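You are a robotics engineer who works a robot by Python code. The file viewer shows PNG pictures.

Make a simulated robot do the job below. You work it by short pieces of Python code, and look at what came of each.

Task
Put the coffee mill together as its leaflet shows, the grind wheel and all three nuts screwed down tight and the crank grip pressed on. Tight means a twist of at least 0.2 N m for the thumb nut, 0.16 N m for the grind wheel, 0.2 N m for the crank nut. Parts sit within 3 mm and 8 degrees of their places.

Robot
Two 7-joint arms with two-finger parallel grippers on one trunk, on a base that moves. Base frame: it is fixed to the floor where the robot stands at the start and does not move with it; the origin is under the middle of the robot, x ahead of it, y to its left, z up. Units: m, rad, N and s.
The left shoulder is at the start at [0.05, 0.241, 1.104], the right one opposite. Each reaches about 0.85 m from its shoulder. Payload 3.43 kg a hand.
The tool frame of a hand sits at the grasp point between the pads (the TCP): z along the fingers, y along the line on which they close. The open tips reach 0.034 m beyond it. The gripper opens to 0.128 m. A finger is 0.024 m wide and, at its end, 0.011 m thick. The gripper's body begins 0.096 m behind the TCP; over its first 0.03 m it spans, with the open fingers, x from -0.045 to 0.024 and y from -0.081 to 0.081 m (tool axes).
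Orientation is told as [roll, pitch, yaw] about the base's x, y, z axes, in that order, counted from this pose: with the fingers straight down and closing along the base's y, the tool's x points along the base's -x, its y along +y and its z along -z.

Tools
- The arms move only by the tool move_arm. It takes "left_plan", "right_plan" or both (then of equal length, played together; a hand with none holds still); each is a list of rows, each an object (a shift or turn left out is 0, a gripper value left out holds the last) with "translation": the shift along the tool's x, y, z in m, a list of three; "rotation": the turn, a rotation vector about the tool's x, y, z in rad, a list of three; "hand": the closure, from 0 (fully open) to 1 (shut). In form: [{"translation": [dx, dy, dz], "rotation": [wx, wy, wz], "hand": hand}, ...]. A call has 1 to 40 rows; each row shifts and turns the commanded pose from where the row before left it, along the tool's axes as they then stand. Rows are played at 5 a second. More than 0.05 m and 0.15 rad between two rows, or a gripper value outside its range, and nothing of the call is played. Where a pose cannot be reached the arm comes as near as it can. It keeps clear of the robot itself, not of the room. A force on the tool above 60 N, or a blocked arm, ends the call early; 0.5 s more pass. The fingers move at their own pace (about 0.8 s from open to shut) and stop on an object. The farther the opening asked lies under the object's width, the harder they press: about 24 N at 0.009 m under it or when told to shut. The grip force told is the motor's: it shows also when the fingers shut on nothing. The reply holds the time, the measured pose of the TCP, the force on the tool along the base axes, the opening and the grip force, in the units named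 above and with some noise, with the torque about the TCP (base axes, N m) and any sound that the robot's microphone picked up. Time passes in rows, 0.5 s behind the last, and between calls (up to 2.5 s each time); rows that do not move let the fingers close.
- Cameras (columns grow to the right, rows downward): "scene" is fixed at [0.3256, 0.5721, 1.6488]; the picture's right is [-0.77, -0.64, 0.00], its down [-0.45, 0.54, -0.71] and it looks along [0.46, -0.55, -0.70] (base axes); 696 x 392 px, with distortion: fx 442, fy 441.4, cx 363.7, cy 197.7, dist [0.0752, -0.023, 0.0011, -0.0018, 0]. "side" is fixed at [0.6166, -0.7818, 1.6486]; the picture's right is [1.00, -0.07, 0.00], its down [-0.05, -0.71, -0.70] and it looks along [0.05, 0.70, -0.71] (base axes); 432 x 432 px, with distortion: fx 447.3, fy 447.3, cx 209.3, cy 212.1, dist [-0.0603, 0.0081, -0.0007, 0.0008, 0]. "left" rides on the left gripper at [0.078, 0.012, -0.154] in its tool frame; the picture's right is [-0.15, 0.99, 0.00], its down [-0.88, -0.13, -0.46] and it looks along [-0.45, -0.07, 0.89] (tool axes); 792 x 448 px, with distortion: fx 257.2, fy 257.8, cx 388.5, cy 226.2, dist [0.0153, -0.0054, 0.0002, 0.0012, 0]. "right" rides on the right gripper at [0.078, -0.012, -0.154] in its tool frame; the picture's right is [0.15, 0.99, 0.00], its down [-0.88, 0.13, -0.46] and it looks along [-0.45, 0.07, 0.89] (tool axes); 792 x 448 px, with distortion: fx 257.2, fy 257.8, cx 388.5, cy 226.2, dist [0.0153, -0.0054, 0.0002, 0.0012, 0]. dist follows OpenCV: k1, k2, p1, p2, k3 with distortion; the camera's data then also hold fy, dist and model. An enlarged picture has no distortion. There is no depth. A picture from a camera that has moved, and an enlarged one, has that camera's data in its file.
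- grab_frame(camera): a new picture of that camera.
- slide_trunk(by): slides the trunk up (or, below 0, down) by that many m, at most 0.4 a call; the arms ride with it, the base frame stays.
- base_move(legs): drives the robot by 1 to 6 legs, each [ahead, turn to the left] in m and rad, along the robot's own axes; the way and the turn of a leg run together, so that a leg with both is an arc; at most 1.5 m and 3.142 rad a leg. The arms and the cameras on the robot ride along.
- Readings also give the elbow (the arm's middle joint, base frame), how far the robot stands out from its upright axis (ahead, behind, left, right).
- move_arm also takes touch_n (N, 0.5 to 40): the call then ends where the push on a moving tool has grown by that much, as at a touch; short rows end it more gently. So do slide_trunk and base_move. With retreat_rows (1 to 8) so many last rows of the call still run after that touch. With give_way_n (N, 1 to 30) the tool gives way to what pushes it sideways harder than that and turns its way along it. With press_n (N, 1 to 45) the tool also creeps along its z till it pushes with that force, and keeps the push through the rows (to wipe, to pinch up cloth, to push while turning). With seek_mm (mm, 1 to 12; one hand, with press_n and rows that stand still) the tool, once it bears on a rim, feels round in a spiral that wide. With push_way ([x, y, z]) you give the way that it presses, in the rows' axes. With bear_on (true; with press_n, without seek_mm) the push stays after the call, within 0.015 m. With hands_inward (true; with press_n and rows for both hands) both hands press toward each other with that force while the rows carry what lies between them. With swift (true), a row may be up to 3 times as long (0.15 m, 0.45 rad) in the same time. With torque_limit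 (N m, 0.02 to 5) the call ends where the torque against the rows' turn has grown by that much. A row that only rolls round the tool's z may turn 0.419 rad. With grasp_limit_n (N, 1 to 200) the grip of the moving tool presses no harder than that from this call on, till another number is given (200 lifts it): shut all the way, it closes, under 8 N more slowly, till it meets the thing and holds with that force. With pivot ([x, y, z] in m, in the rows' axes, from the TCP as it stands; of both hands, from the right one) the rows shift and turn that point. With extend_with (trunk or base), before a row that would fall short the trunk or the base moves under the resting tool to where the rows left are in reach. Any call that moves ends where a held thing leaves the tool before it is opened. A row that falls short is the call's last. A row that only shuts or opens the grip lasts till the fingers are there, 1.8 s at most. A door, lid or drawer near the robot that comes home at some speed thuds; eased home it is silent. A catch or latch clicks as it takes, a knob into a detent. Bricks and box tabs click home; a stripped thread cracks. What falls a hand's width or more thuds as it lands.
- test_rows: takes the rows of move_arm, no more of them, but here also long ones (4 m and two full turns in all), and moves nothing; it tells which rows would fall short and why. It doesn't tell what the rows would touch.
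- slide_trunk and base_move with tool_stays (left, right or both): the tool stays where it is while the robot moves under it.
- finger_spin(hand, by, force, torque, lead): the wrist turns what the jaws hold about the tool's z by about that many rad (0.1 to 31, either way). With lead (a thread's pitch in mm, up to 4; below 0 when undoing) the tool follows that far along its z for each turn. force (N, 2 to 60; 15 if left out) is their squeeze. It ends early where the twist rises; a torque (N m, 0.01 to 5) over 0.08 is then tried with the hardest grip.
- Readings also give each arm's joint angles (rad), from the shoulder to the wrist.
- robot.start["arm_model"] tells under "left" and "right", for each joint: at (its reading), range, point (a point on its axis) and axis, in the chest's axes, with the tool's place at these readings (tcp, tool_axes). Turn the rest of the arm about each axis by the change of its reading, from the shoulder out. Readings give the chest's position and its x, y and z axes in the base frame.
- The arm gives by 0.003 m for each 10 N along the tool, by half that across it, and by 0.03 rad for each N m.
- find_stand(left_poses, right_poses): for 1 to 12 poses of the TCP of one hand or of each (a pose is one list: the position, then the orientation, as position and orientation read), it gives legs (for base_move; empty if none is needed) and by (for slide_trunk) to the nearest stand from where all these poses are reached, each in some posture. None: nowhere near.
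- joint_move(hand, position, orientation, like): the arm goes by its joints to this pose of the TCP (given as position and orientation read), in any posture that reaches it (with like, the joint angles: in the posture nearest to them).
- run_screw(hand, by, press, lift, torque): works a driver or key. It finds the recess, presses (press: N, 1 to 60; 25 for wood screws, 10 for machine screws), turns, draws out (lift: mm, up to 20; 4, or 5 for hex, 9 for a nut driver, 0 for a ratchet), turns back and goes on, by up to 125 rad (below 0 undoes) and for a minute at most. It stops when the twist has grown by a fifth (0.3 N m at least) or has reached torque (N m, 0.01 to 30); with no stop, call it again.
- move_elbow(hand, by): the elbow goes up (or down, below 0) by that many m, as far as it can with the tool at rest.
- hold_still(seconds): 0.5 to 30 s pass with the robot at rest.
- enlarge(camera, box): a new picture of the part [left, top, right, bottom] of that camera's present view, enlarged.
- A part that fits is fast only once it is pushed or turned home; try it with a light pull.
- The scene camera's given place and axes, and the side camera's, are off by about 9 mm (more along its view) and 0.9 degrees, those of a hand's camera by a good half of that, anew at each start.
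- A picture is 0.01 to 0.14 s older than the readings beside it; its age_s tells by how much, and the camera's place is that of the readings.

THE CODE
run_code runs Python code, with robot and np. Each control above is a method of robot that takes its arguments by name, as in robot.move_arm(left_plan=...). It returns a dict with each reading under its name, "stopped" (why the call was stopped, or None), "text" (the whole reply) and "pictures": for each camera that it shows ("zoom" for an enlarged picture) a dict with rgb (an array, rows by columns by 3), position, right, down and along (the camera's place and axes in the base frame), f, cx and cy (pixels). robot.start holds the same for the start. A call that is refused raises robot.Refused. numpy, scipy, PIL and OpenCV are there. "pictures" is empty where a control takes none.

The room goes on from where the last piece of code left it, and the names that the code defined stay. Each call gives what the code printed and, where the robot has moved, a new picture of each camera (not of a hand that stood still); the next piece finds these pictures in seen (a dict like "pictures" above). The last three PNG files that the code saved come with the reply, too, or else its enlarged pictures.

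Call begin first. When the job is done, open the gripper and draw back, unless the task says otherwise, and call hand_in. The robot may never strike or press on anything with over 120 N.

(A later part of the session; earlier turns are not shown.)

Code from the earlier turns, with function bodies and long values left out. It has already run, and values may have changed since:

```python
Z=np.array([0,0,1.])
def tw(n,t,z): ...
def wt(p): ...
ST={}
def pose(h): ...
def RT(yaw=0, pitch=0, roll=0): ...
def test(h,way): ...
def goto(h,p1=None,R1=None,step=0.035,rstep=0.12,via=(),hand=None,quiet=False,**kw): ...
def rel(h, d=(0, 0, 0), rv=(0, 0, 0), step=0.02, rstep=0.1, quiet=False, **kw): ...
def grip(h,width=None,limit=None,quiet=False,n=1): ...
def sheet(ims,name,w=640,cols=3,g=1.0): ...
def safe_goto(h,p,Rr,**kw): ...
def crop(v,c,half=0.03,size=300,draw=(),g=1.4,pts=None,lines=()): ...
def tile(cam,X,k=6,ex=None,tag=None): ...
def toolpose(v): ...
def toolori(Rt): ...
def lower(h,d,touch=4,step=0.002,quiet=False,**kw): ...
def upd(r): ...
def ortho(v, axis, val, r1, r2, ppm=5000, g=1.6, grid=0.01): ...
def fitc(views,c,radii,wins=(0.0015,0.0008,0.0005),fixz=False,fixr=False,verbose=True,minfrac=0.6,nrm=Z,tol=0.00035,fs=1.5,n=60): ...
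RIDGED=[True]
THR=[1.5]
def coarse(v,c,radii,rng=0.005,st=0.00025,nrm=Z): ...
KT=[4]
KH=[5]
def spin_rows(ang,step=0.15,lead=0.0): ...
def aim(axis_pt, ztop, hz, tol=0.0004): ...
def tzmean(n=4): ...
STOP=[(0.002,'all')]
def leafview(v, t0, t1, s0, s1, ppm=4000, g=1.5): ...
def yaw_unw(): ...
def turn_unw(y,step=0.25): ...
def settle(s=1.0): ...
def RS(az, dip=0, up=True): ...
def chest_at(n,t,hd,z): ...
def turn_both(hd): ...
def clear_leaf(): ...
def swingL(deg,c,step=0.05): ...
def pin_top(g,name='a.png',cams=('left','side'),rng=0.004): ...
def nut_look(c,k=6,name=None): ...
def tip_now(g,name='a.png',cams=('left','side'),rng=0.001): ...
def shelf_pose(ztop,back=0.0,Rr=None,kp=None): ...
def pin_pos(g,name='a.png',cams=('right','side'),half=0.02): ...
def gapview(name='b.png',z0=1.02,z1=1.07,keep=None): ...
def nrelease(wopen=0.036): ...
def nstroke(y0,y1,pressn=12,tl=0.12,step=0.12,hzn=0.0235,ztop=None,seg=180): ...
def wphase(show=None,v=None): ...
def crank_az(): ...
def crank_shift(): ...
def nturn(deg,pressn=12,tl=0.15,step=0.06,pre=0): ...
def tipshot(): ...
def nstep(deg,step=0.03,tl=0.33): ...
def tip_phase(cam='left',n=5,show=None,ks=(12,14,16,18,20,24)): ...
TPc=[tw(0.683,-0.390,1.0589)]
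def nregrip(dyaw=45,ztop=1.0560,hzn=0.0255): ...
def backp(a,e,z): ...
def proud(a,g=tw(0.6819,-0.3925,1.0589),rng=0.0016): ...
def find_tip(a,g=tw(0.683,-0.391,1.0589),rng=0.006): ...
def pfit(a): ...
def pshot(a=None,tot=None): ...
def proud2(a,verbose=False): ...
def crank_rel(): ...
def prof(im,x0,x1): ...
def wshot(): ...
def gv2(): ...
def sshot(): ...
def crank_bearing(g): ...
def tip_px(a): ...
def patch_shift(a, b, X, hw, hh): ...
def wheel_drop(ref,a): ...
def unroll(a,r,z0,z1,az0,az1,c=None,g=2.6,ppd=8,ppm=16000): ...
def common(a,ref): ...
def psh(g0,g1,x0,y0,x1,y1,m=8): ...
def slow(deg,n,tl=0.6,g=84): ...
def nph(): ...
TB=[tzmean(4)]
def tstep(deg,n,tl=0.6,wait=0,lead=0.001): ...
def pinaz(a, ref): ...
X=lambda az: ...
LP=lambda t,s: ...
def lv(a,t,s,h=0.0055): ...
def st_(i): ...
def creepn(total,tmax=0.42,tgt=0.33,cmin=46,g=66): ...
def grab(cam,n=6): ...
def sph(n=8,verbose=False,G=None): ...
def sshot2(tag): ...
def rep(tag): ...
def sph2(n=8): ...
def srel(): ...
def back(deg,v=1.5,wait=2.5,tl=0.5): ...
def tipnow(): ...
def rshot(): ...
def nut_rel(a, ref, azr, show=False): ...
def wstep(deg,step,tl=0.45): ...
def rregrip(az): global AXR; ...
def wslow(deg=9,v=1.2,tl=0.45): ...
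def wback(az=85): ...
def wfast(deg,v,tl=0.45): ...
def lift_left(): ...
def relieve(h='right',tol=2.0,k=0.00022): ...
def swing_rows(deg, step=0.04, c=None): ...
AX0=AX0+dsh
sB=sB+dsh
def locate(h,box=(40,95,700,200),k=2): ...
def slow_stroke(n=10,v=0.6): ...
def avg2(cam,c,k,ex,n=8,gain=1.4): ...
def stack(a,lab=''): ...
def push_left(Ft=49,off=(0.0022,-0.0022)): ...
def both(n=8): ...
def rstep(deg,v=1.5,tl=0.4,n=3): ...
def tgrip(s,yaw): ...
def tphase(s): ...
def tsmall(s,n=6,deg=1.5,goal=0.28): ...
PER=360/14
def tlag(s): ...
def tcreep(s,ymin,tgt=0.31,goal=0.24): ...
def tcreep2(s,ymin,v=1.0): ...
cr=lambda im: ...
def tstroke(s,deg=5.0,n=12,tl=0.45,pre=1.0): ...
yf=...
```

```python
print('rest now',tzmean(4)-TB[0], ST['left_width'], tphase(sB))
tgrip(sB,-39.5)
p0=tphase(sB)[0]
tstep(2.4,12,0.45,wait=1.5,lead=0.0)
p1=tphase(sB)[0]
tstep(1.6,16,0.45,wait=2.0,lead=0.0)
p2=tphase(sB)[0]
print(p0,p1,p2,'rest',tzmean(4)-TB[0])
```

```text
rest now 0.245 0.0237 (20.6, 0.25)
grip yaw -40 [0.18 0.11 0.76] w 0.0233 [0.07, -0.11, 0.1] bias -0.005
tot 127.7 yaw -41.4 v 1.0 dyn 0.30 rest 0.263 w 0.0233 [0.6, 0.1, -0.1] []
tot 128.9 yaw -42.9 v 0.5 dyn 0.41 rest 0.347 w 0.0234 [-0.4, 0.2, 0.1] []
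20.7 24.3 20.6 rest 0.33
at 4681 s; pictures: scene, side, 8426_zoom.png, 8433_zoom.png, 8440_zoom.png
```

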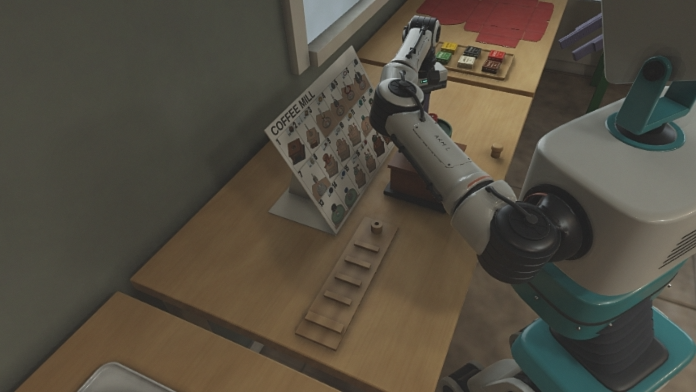

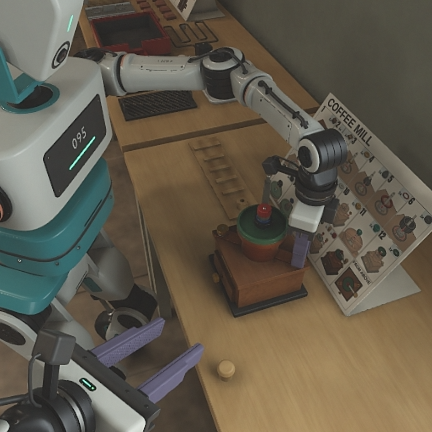

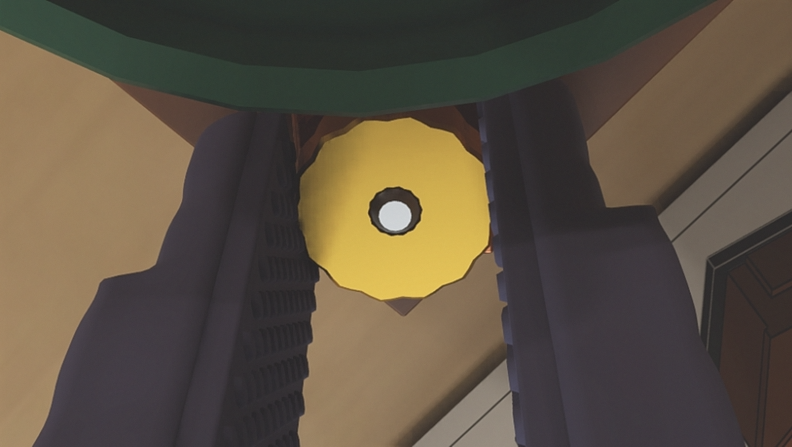

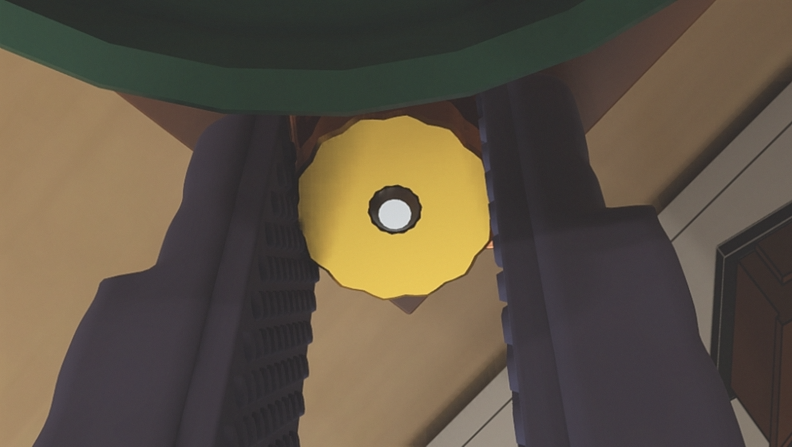

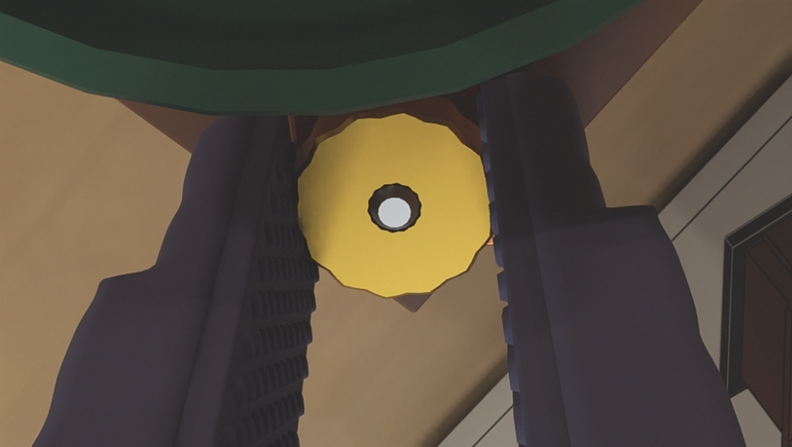

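```python
grip('left',0.033,n=2,quiet=True); print(ST['left_width'])
turn_unw(-40,0.15); settle(0.5)
import inspect
```

```text
0.0335
at 4683 s; pictures: scene, left, side
```

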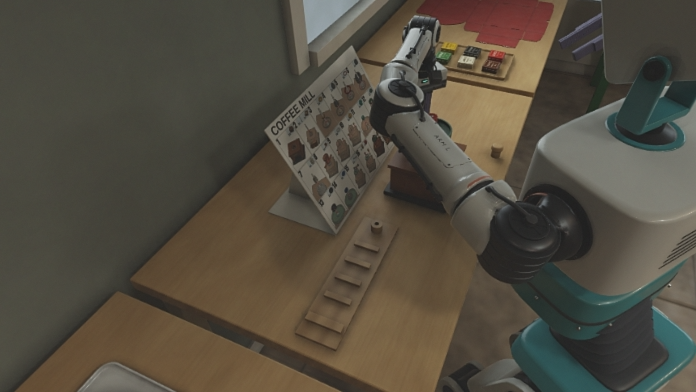

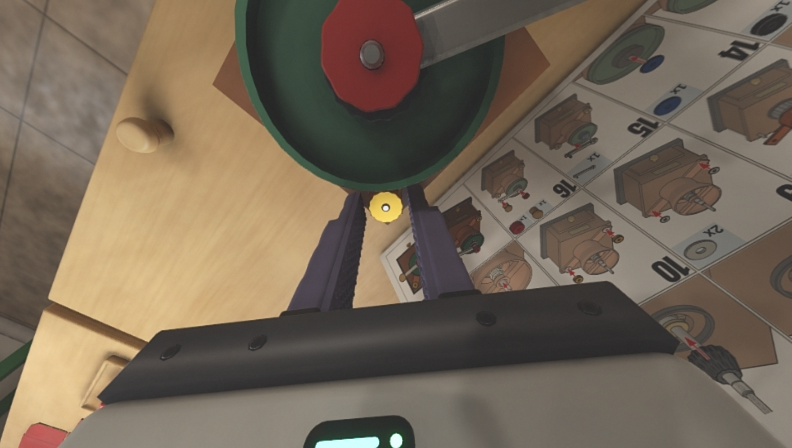

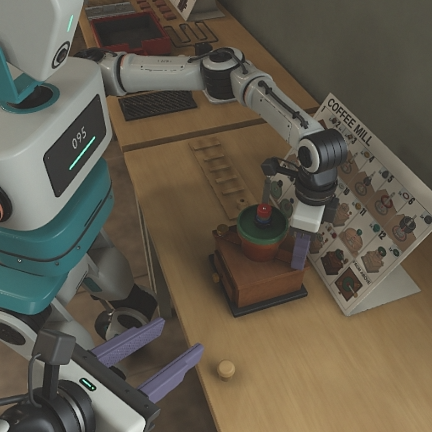

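```python
p,_=pose('left')
r=rel('left',(0,0,0.05),step=0.008,touch_n=4,quiet=True); print(r['stopped'])
r=rel('left',(0,0,1.125-pose('left')[0][2]),step=0.02,quiet=True); print(r['stopped'])
turn_unw(-20,0.2)
goto('left',np.r_[AX0[:2],1.125],RT(yaw_unw()-15.3) if False else pose('left')[1],quiet=True); settle(0.6)
print(wt(pose('left')[0]),yaw_unw(),toolori(pose('left')[1]))
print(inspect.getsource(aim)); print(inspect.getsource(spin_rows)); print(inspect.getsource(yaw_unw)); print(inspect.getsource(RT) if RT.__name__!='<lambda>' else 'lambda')
print('TPc',wt(TPc[0]))
```

```text
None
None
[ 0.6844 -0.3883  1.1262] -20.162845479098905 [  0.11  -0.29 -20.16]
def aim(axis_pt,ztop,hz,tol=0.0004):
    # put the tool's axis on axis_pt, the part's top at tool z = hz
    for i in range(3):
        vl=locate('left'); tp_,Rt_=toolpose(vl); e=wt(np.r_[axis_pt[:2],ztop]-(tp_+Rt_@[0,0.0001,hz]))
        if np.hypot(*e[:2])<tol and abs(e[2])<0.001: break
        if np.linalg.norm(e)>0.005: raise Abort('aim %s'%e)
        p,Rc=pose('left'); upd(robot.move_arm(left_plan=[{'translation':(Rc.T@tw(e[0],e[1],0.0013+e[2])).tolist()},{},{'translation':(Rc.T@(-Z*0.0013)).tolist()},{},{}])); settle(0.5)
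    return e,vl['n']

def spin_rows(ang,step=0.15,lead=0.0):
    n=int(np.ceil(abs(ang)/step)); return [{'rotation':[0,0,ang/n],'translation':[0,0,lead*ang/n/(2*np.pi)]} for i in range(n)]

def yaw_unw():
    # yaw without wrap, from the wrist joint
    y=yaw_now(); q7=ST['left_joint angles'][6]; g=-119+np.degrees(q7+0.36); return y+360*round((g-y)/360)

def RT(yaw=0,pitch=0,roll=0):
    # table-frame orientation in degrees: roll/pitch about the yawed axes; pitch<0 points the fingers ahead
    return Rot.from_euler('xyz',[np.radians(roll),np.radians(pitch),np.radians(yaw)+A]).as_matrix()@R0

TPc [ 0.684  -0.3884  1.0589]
at 4691 s; pictures: scene, left, side
```

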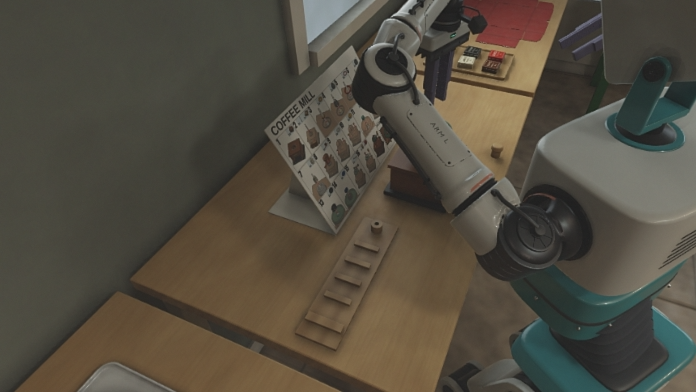

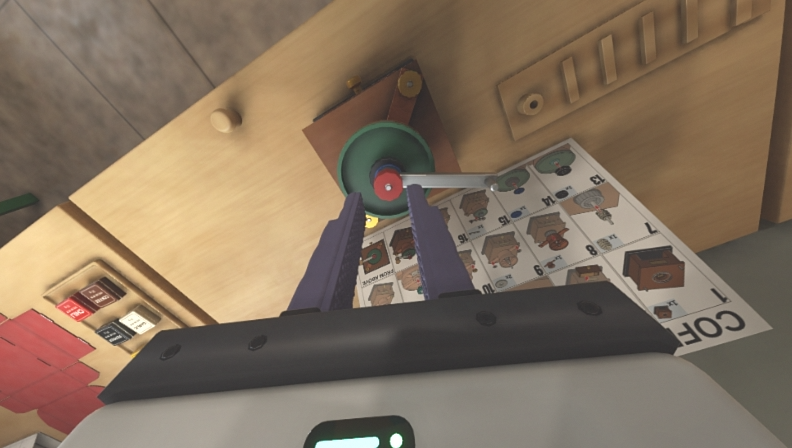

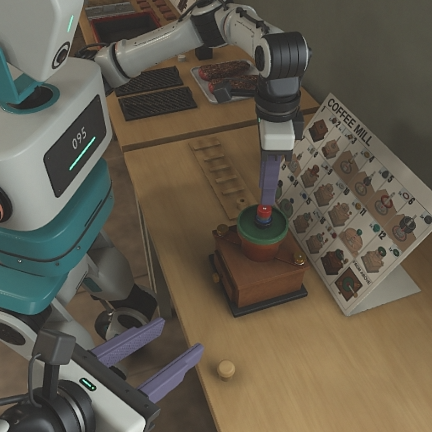

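```python
print('crank',crank_bearing(62))
grip('left',0.036,n=1,quiet=True)
vl=locate('left'); cnut=np.r_[AX0[:2],1.0589]+tw(0.0012,0.002,0); a=tile('left',cnut,6,vl['ex']); th=THR[0]; THR[0]=1.5
c_,_,g=fitc([a],coarse(a,cnut,[(0.00195,'all')],0.002),[(0.00195,'all')],wins=(0.0005,0.0004),fixz=True,fixr=True,minfrac=0.6); THR[0]=th
print(wt(c_),len(g))
sheet([crop(a,cnut,0.02,600,draw=[(c_,0.00195)],g=1.5)],'a.png',w=600)
r=lower('left',pose('left')[0][2]-1.0815,touch=3,step=0.004,quiet=True); print(r['stopped']); settle(0.5); print(wt(pose('left')[0]))
```

```text
crank 61.4
[ 0.6853 -0.3867  1.0589] r [1.95] good 1 / 1 [0.98]
[ 0.6853 -0.3867  1.0589] 1
   went down 46.8 of 44.7 mm
None
[ 0.6842 -0.3889  1.0795]
at 4695 s; pictures: scene, left, side, a.png
```

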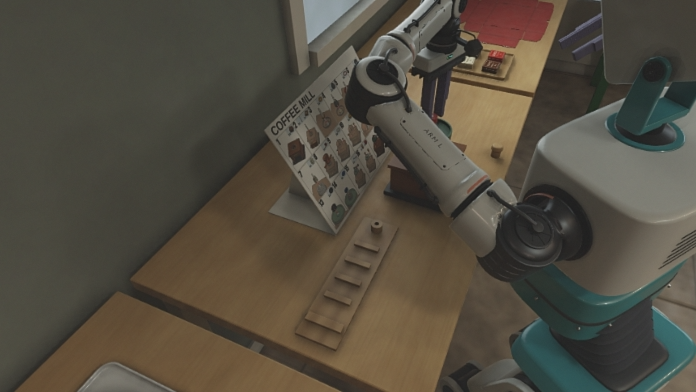

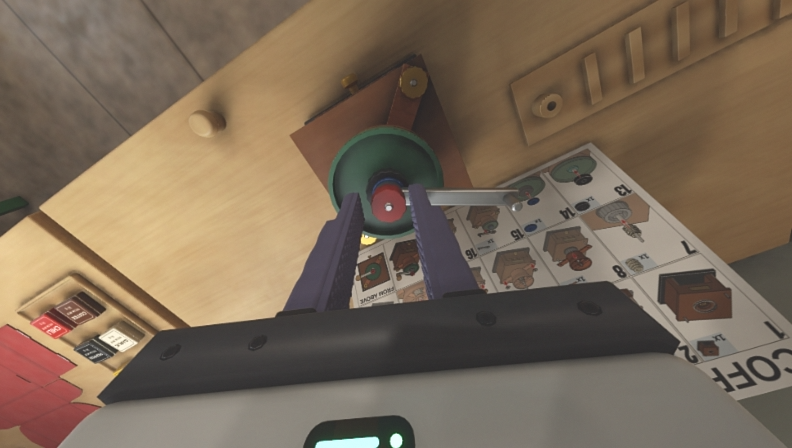

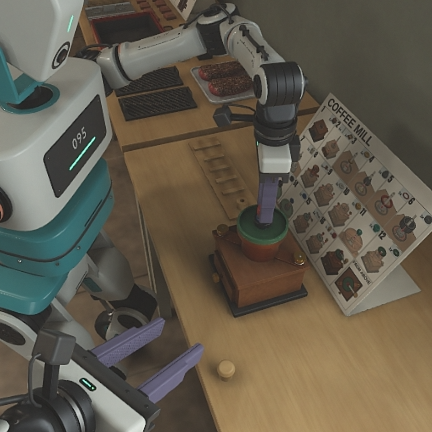

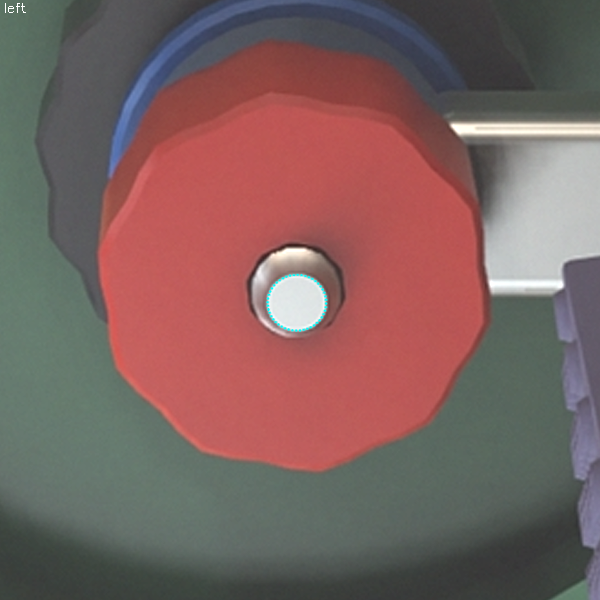

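```python
print(aim(AX0,1.0560,0.0255))
b0=tzmean(3)
grip('left',None,limit=12,n=3,quiet=True); print(ST['left_width'],ST['left_mean force'])
y0=yaw_unw()
for i in range(3):
    r=upd(robot.move_arm(left_plan=spin_rows(np.radians(45),0.07),torque_limit=0.15)); settle(0.5)
    print(round(yaw_unw(),1),r['stopped'],'tz %.3f'%(tzmean(2)-b0),ST['left_mean force'],ST['left_width'],wt(pose('left')[0]))
    if r['stopped']: break
print('crank',crank_bearing(61.4-(y0-yaw_unw())))
```

```text
(array([ 0.0004, -0.0001, -0.0007]), 109)
0.026 [-0.01, 0.11, 0.14]
-65.0 None tz -0.007 [-0.22, 0.11, 0.07] 0.026 [ 0.6848 -0.3882  1.082 ]
-109.9 None tz -0.017 [0.18, 0.29, -0.13] 0.026 [ 0.6843 -0.3882  1.0821]
-155.0 None tz -0.007 [-0.26, -0.47, 0.3] 0.0257 [ 0.6845 -0.3885  1.0821]
leaflet not seen 0
crank -72.0
at 4716 s; pictures: scene, left, side, 8500_zoom.png, 8501_zoom.png, 8502_zoom.png
```

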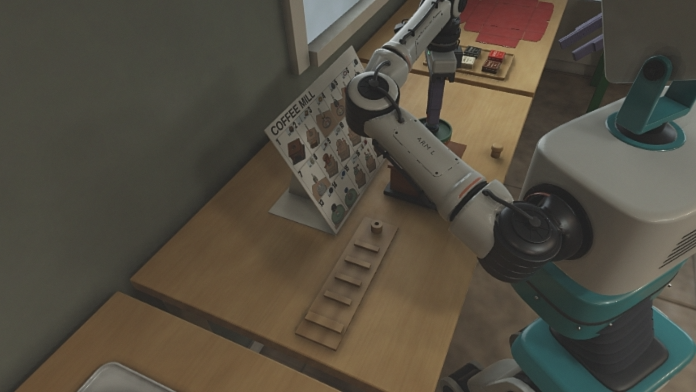

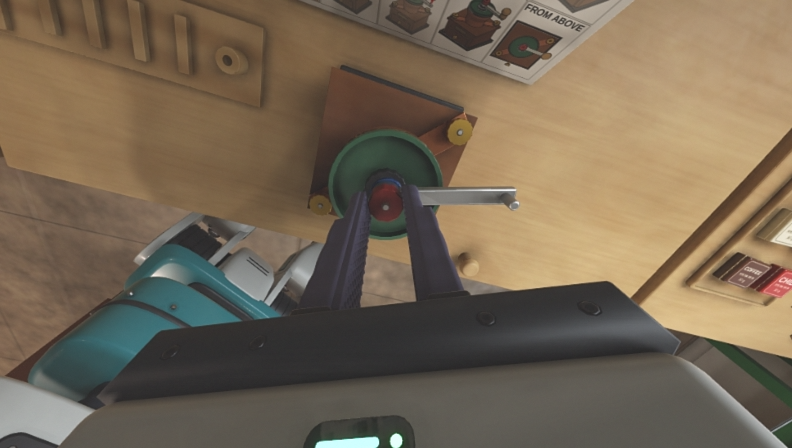

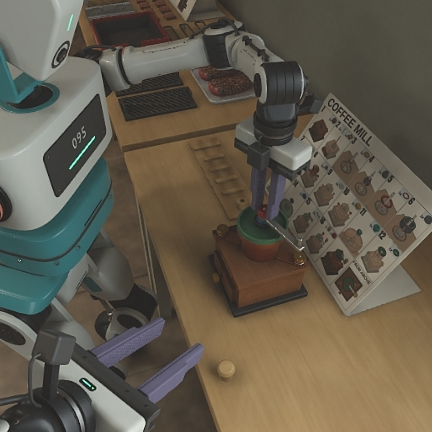

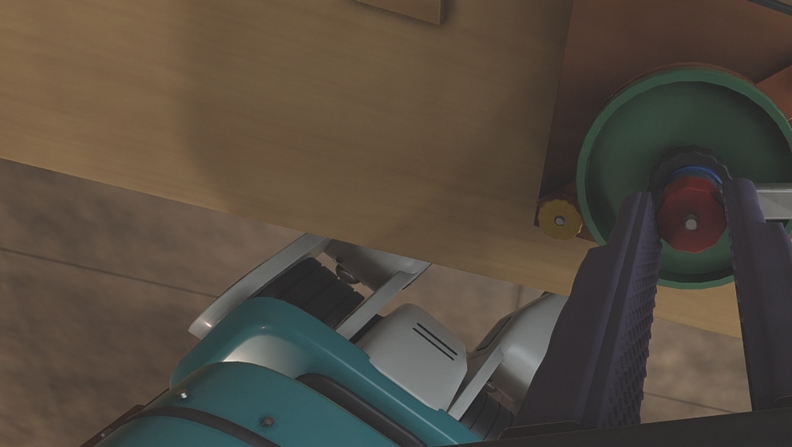

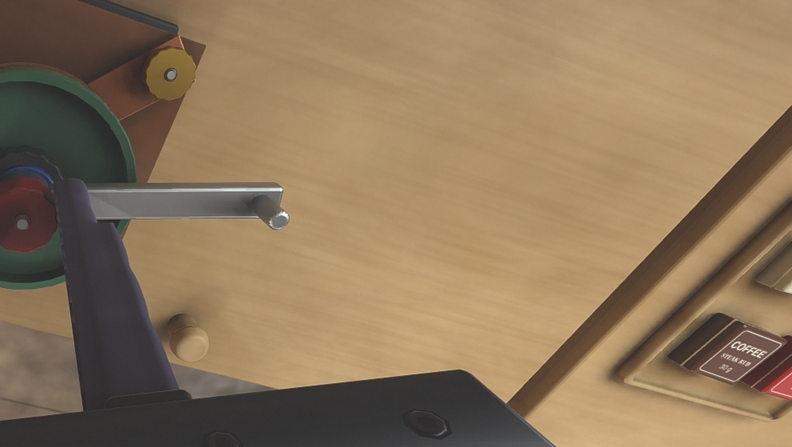

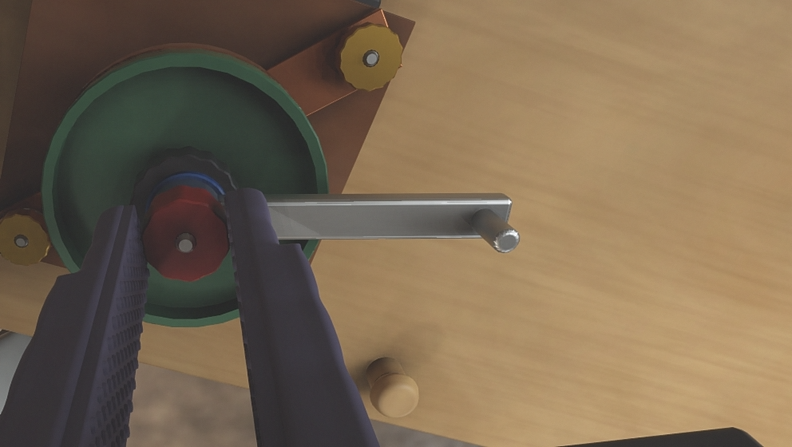

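```python
r=upd(robot.move_arm(left_plan=spin_rows(np.radians(16.8),0.04)+[{}]*2,torque_limit=0.15)); settle(1.0); print(yaw_unw(),r['stopped'],ST['left_width'])
grip('left',0.040,n=2,quiet=True); settle(0.5)
r=rel('left',(0,0,1.125-pose('left')[0][2]),step=0.01,quiet=True)
turn_unw(-100,0.2); settle(0.8)
print('crank',crank_bearing(-90))
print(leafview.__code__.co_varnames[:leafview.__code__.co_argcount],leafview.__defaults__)
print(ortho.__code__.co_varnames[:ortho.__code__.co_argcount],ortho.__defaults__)
vl=locate('left'); print(vl['n'])
a=tile('left',tw(0.845,-0.49,0.90),3.0,vl['ex'])
from PIL import Image
Image.fromarray(a['rgb']).save('a.png')
```

```text
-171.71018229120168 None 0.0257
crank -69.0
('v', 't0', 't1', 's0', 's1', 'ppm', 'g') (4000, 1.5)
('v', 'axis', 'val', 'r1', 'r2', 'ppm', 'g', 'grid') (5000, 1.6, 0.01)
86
at 4725 s; pictures: scene, left, side, a.png
```

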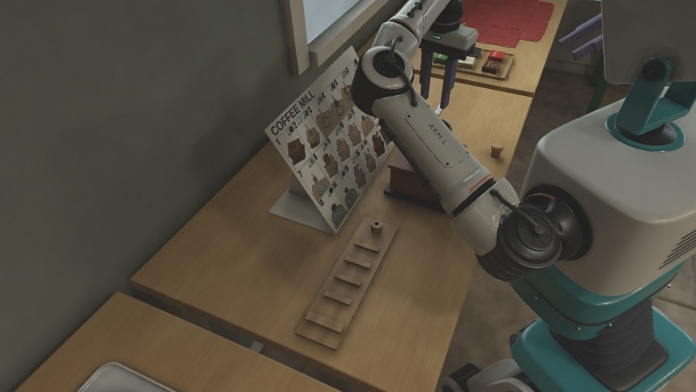

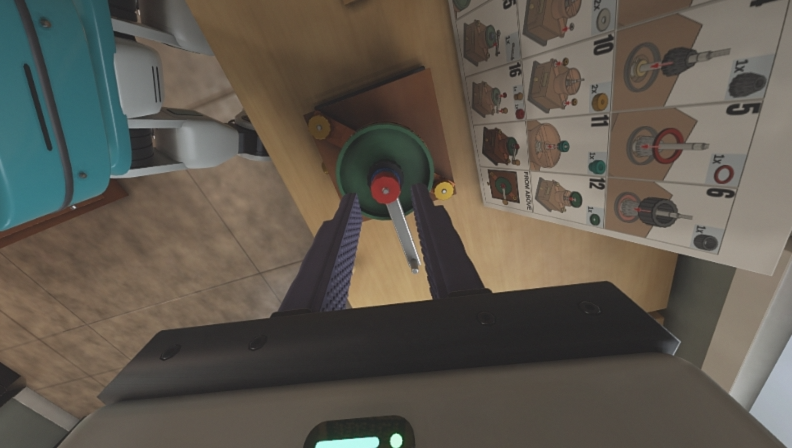

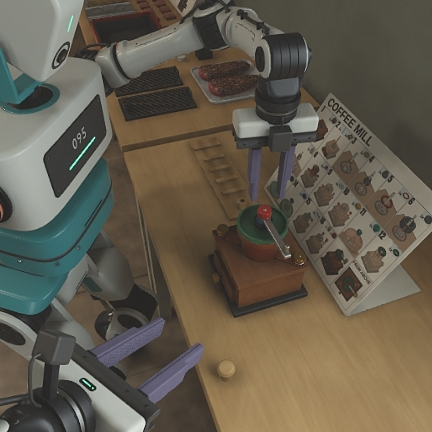

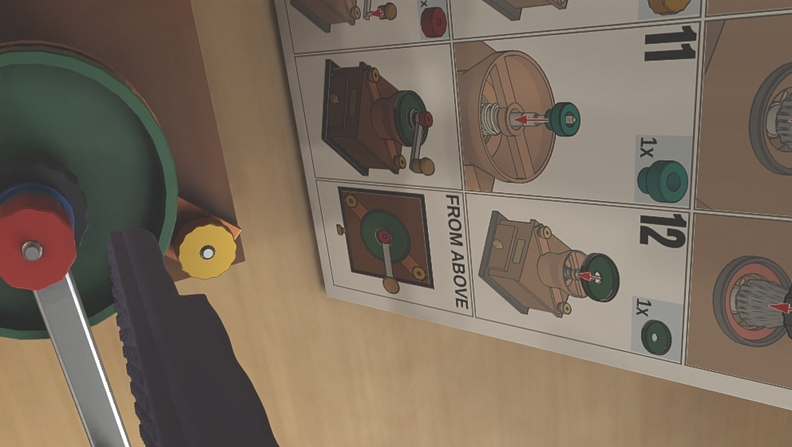

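```python
print(wt(pose('right')[0]), ST['right_width'])
safe_goto('right',tw(0.35,-0.73,1.16),RS(35,30),quiet=True)
turn_both(-48)
print(wt(pose('right')[0]),wt(pose('left')[0]))
print({k:ST[k] for k in ST if 'base' in k or 'chest' in k or 'trunk' in k})
```

```text
[ 0.42   -0.6609  1.1597] 0.0502
base [  0.26   -0.144 -47.894] None [0.553, 0.28, 0.45, 0.578]
left ntz [ 0.6843 -0.3867  1.124 ] ori [   0.2   -0.2 -100.1] F [0.4, -1.4, 0.6] w 0.0399 g 0.0 q [ 2.04  0.56 -1.61  1.53  1.96 -1.79  0.1 ]
right ntz [ 0.3528 -0.7281  1.1598] ori [   0.2   59.7 -144.6] F [0.6, 0.7, -0.6] w 0.0502 g 0.0 q [ 1.26  1.04 -0.63  1.22 -0.93  1.76 -1.04]
[ 0.3528 -0.7281  1.1598] [ 0.6843 -0.3867  1.124 ]
{'trunk travel left (down, up)': [-0.335, 0.066], 'chest position': [0.2889, -0.0685, 1.1643], 'chest axes': [[0.8434, -0.5373, -0.0002], [0.5373, 0.8434, -0.0001], [0.0002, 0.0, 1.0]]}
at 4730 s; pictures: scene, right, side
```

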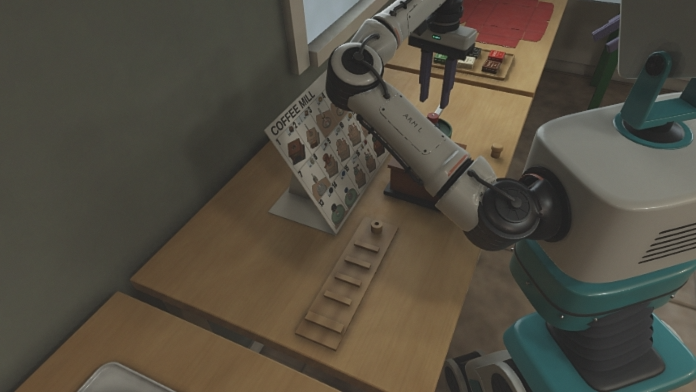

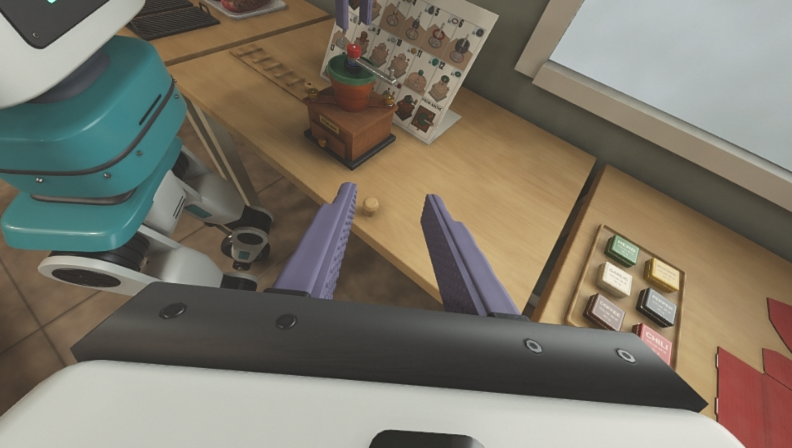

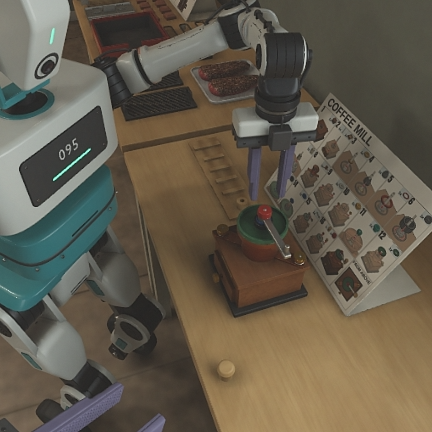

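```python
G0=tw(0.5387,-0.5802,0.878); PIN=tw(0.6841,-0.4834,1.058)
print(test('left',[(np.r_[G0[:2],1.124],RT(-100)),(np.r_[G0[:2],0.95],RT(-100)),(np.r_[G0[:2],0.88],RT(-100)),(np.r_[G0[:2],1.15],RT(-100)),(np.r_[PIN[:2],1.15],RT(-100)),(np.r_[PIN[:2],1.07],RT(-100))])['text'][:600])
KP=PIN.copy()
for az in (45,55):
    print(az,test('right',[shelf_pose(1.012,0.08,RS(az,0)),shelf_pose(1.012,0.0,RS(az,0)),shelf_pose(1.034,0.0,RS(az,0))])['text'][:400])
print('elbow',wt(np.array(ST['left_elbow'])))
```

```text
left hand would fall short: row 4, 12 (row 4: the arm would meet the robot's body; short by 0.007 m and 0.0 rad; another posture of the arm reaches the last pose; with extend_with the robot looks for a place from which the rows are in reach)
45 every row is in reach
55 every row is in reach
elbow [ 0.7465 -0.0996  1.2869]
at 4730 s; pictures: scene, side
```

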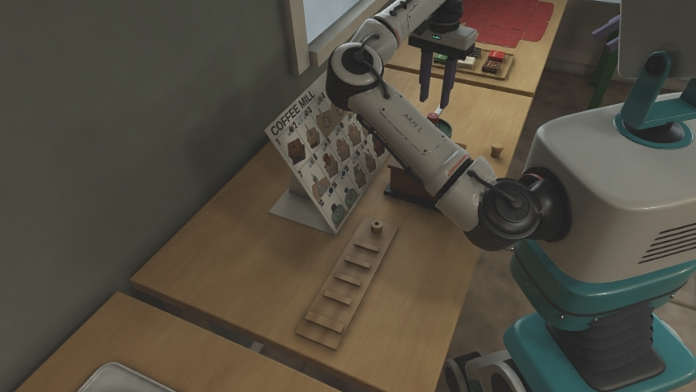

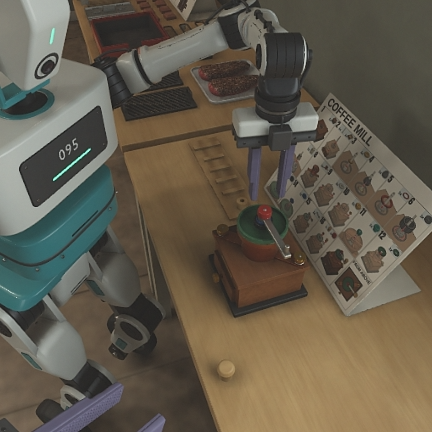

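```python
turn_both(-60)
path=[(tw(0.64,-0.50,1.124),RT(-100)),(tw(0.57,-0.575,1.06),RT(-100)),(np.r_[G0[:2],0.97],RT(-100))]
print(test('left',path+[(np.r_[G0[:2],0.88],RT(-100))])['text'][:400])
```

```text
base [  0.261  -0.143 -59.926] None [0.629, 0.28, 0.529, 0.494]
left ntz [ 0.6839 -0.3866  1.1237] ori [   0.3   -0.5 -100.2] F [0.2, 0.4, -1.3] w 0.0399 g 0.1 q [ 2.09  0.87 -1.62  1.76  1.97 -1.84  0.23]
right ntz [ 0.3523 -0.7275  1.1604] ori [   0.3   59.7 -145. ] F [-0.1, 0.3, 0.3] w 0.0502 g 0.1 q [ 1.43  0.67 -0.74  0.95 -1.05  1.82 -1.13]
every row is in reach
at 4733 s; pictures: scene, side
```

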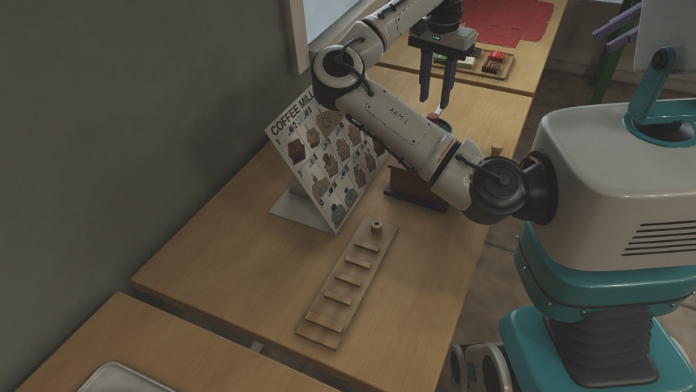

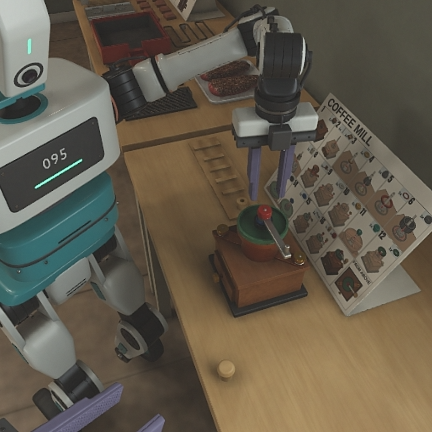

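```python
grip('left',0.052,n=1,quiet=True)
safe_goto('left',path[-1][0],path[-1][1],via=path[:-1],quiet=True); settle(0.8)
print(wt(pose('left')[0]),toolori(pose('left')[1]),'elbow',wt(np.array(ST['left_elbow'])))
va=tile('left',G0-Z*0.015,6); vb=tile('side',G0-Z*0.015,6); vr=tile('right',G0-Z*0.015,6)
dr=[(G0-Z*0.006,0.0165),(G0-Z*0.037,0.013)]
sheet([crop(u,G0-Z*0.015,0.035,500,draw=dr,g=1.6) for u in (va,vb,vr)],'a.png',w=500)
```

```text
[ 0.5393 -0.5817  0.9705] [  -0.06   -0.11 -100.21] elbow [ 0.6744 -0.3138  1.2162]
at 4739 s; pictures: scene, left, side, a.png
```

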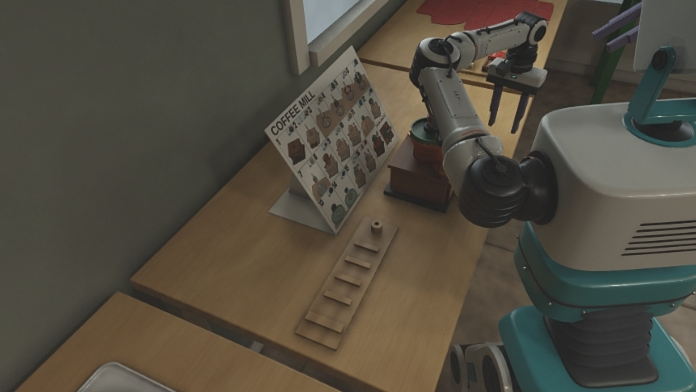

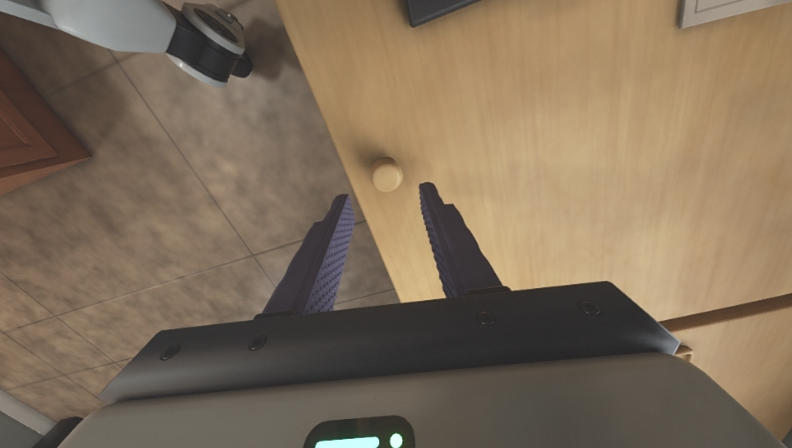

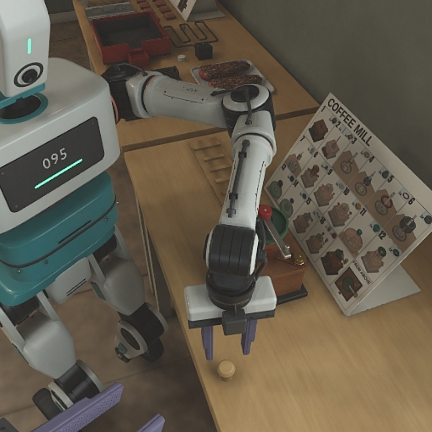

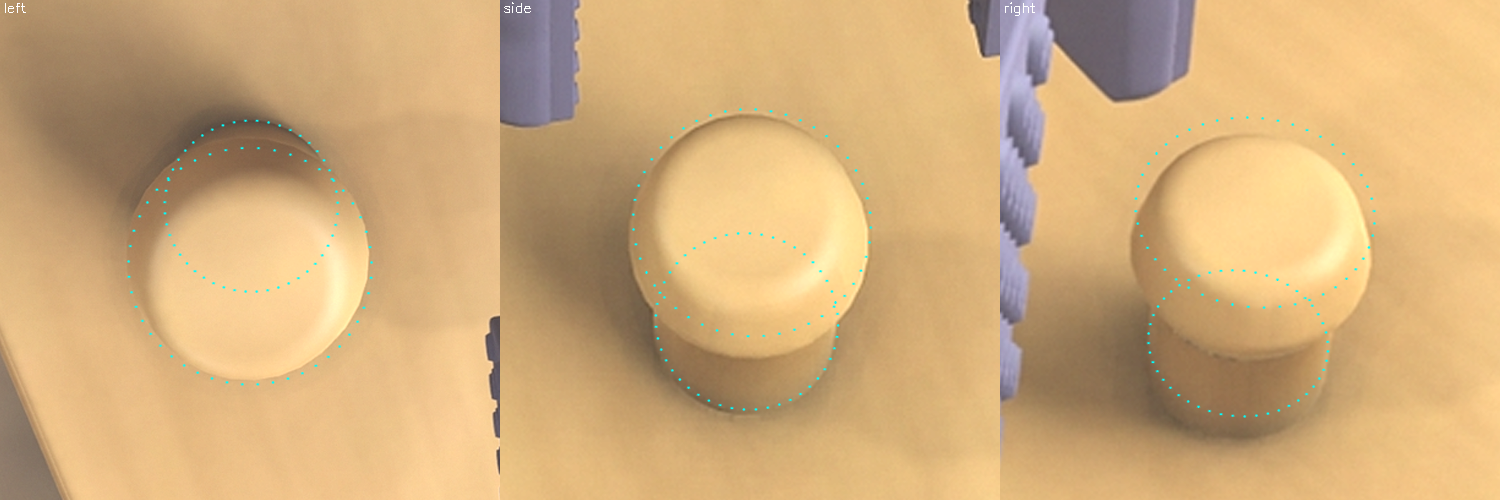

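```python
r=upd(robot.move_elbow(hand='left',by=0.04)); print('elbow',wt(np.array(ST['left_elbow'])),r['stopped'])
r=rel('left',(0,0,-0.045),step=0.01,quiet=True); settle(0.8)
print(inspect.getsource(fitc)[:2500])
GR=G0-Z*0.011
va=tile('left',GR,6); vb=tile('side',GR,6); vr=tile('right',GR,6)
dr=[(GR,0.0165),(G0-Z*0.037,0.013),(G0,0.012)]
sheet([crop(u,G0-Z*0.015,0.03,500,draw=dr,g=1.3) for u in (va,vb,vr)],'a.png',w=500)
print(wt(pose('left')[0]),'elbow',wt(np.array(ST['left_elbow'])))
```

```text
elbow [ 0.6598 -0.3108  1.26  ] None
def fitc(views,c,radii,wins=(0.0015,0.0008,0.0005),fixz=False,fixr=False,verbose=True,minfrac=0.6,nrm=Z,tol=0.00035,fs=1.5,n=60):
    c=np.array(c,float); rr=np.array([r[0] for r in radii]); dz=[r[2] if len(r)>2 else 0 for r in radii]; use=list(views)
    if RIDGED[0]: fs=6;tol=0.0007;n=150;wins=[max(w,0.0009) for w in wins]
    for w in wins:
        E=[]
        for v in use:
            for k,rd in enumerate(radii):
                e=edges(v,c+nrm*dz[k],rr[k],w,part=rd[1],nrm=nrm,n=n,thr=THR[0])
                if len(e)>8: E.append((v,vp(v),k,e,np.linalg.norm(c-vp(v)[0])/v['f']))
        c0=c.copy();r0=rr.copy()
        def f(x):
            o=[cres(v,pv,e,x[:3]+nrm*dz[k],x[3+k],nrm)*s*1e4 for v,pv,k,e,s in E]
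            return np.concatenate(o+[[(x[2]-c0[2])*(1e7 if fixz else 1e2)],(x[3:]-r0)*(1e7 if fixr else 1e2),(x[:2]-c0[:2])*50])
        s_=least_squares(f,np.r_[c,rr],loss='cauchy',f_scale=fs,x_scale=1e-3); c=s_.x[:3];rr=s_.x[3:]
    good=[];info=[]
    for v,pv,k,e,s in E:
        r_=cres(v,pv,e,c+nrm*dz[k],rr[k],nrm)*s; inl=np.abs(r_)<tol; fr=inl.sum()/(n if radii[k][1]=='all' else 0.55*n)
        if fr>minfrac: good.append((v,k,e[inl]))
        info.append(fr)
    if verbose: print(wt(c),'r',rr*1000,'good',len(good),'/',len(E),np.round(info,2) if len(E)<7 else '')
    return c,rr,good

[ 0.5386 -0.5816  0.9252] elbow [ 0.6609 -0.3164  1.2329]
at 4742 s; pictures: scene, left, side, a.png
```

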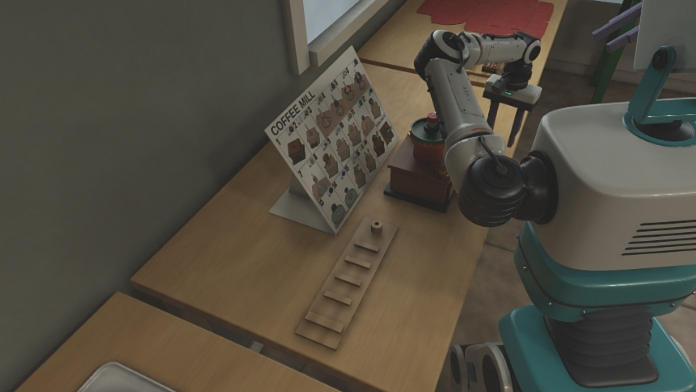

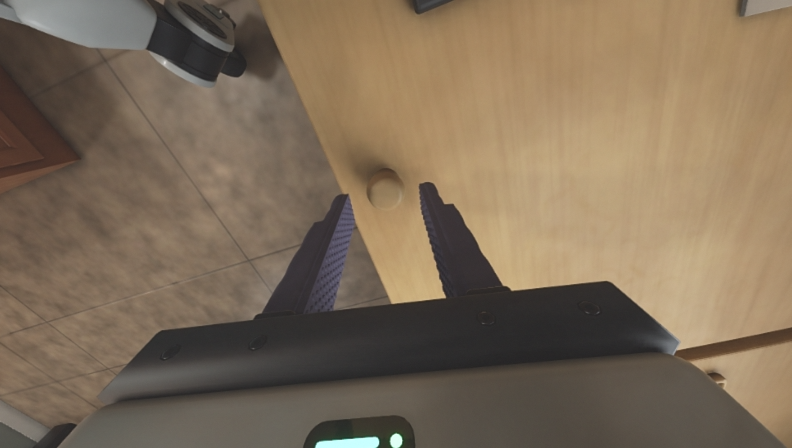

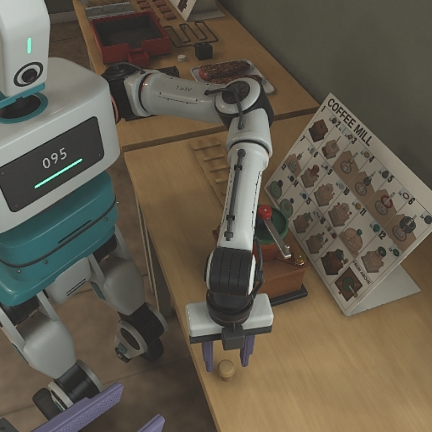

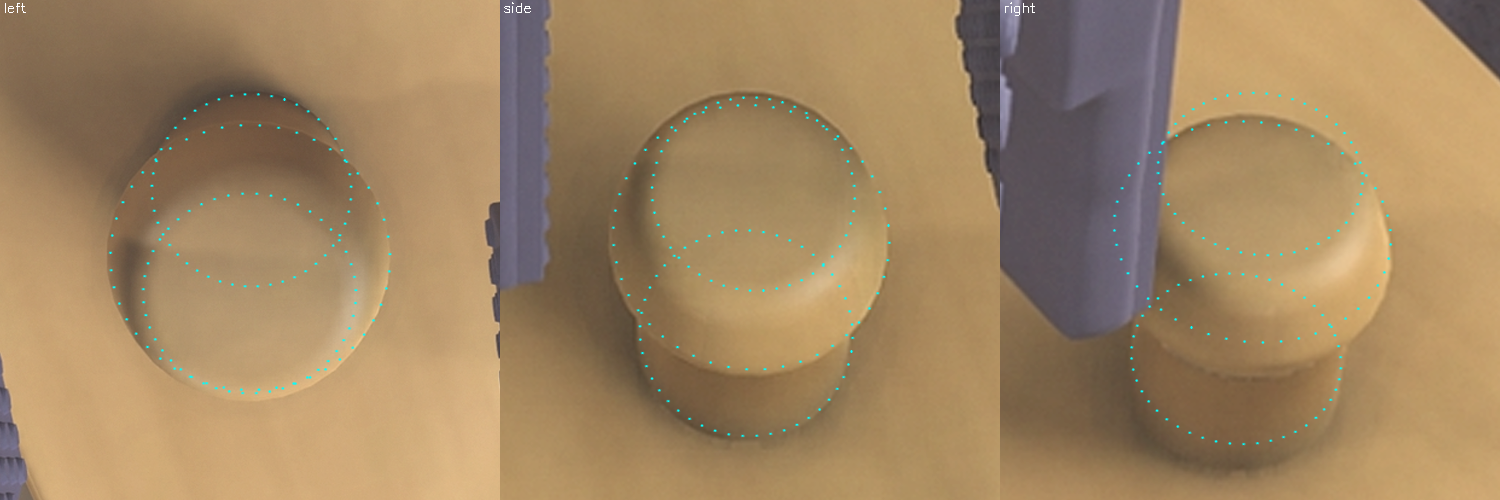

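```python
THR[0]=1.5; print(RIDGED, KT, KH)
RIDGED[0]=False
RG=[(0.0165,'all')]
c_,rr_,g=fitc([va,vb],GR,RG,wins=(0.001,0.0006),minfrac=0.4)
c_,rr_,g=fitc([va],np.r_[c_[:2],0.8662],RG,wins=(0.001,0.0006),minfrac=0.4,fixz=True)
tp_,Rt_=toolpose(va); d=Rt_.T@(c_-tp_); print('in tool',d*1000, wt(tp_), toolori(Rt_))
e=wt(c_-tp_); rel('left',(e[0],e[1],0),quiet=True)
r=lower('left',d[2]-0.0215,touch=3,step=0.004,quiet=True); print(r['stopped']); settle(0.7)
va=tile('left',c_,6); c2,rr_,g=fitc([va],c_,RG,wins=(0.0015,0.001,0.0006),minfrac=0.4,fixz=True)
tp_,Rt_=toolpose(va); d=Rt_.T@(c2-tp_); print('in tool',d*1000, wt(tp_), toolori(Rt_),'elbow',wt(np.array(ST['left_elbow'])))
vb=tile('side',c_,6)
sheet([crop(u,c2,0.035,600,draw=[(c2,0.0165)],g=1.3) for u in (va,vb)],'a.png',w=600)
```

```text
[False] [6] [5]
[ 0.5383 -0.5802  0.8667] r [16.8433] good 2 / 2 [0.82 0.67]
[ 0.5384 -0.5804  0.8662] r [16.8208] good 1 / 1 [0.82]
in tool [ 0.1306  0.0492 57.2882] [ 0.5384 -0.5804  0.9235] [  -0.08   -0.12 -100.07]
   went down 36.8 of 35.8 mm
None
[ 0.5392 -0.5808  0.8662] r [16.8682] good 1 / 1 [0.72]
in tool [-0.3498 -0.1905 22.8221] [ 0.5394 -0.5804  0.889 ] [   0.07   -0.1  -100.18] elbow [ 0.6602 -0.3205  1.2167]
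at 4746 s; pictures: scene, left, side, a.png
```

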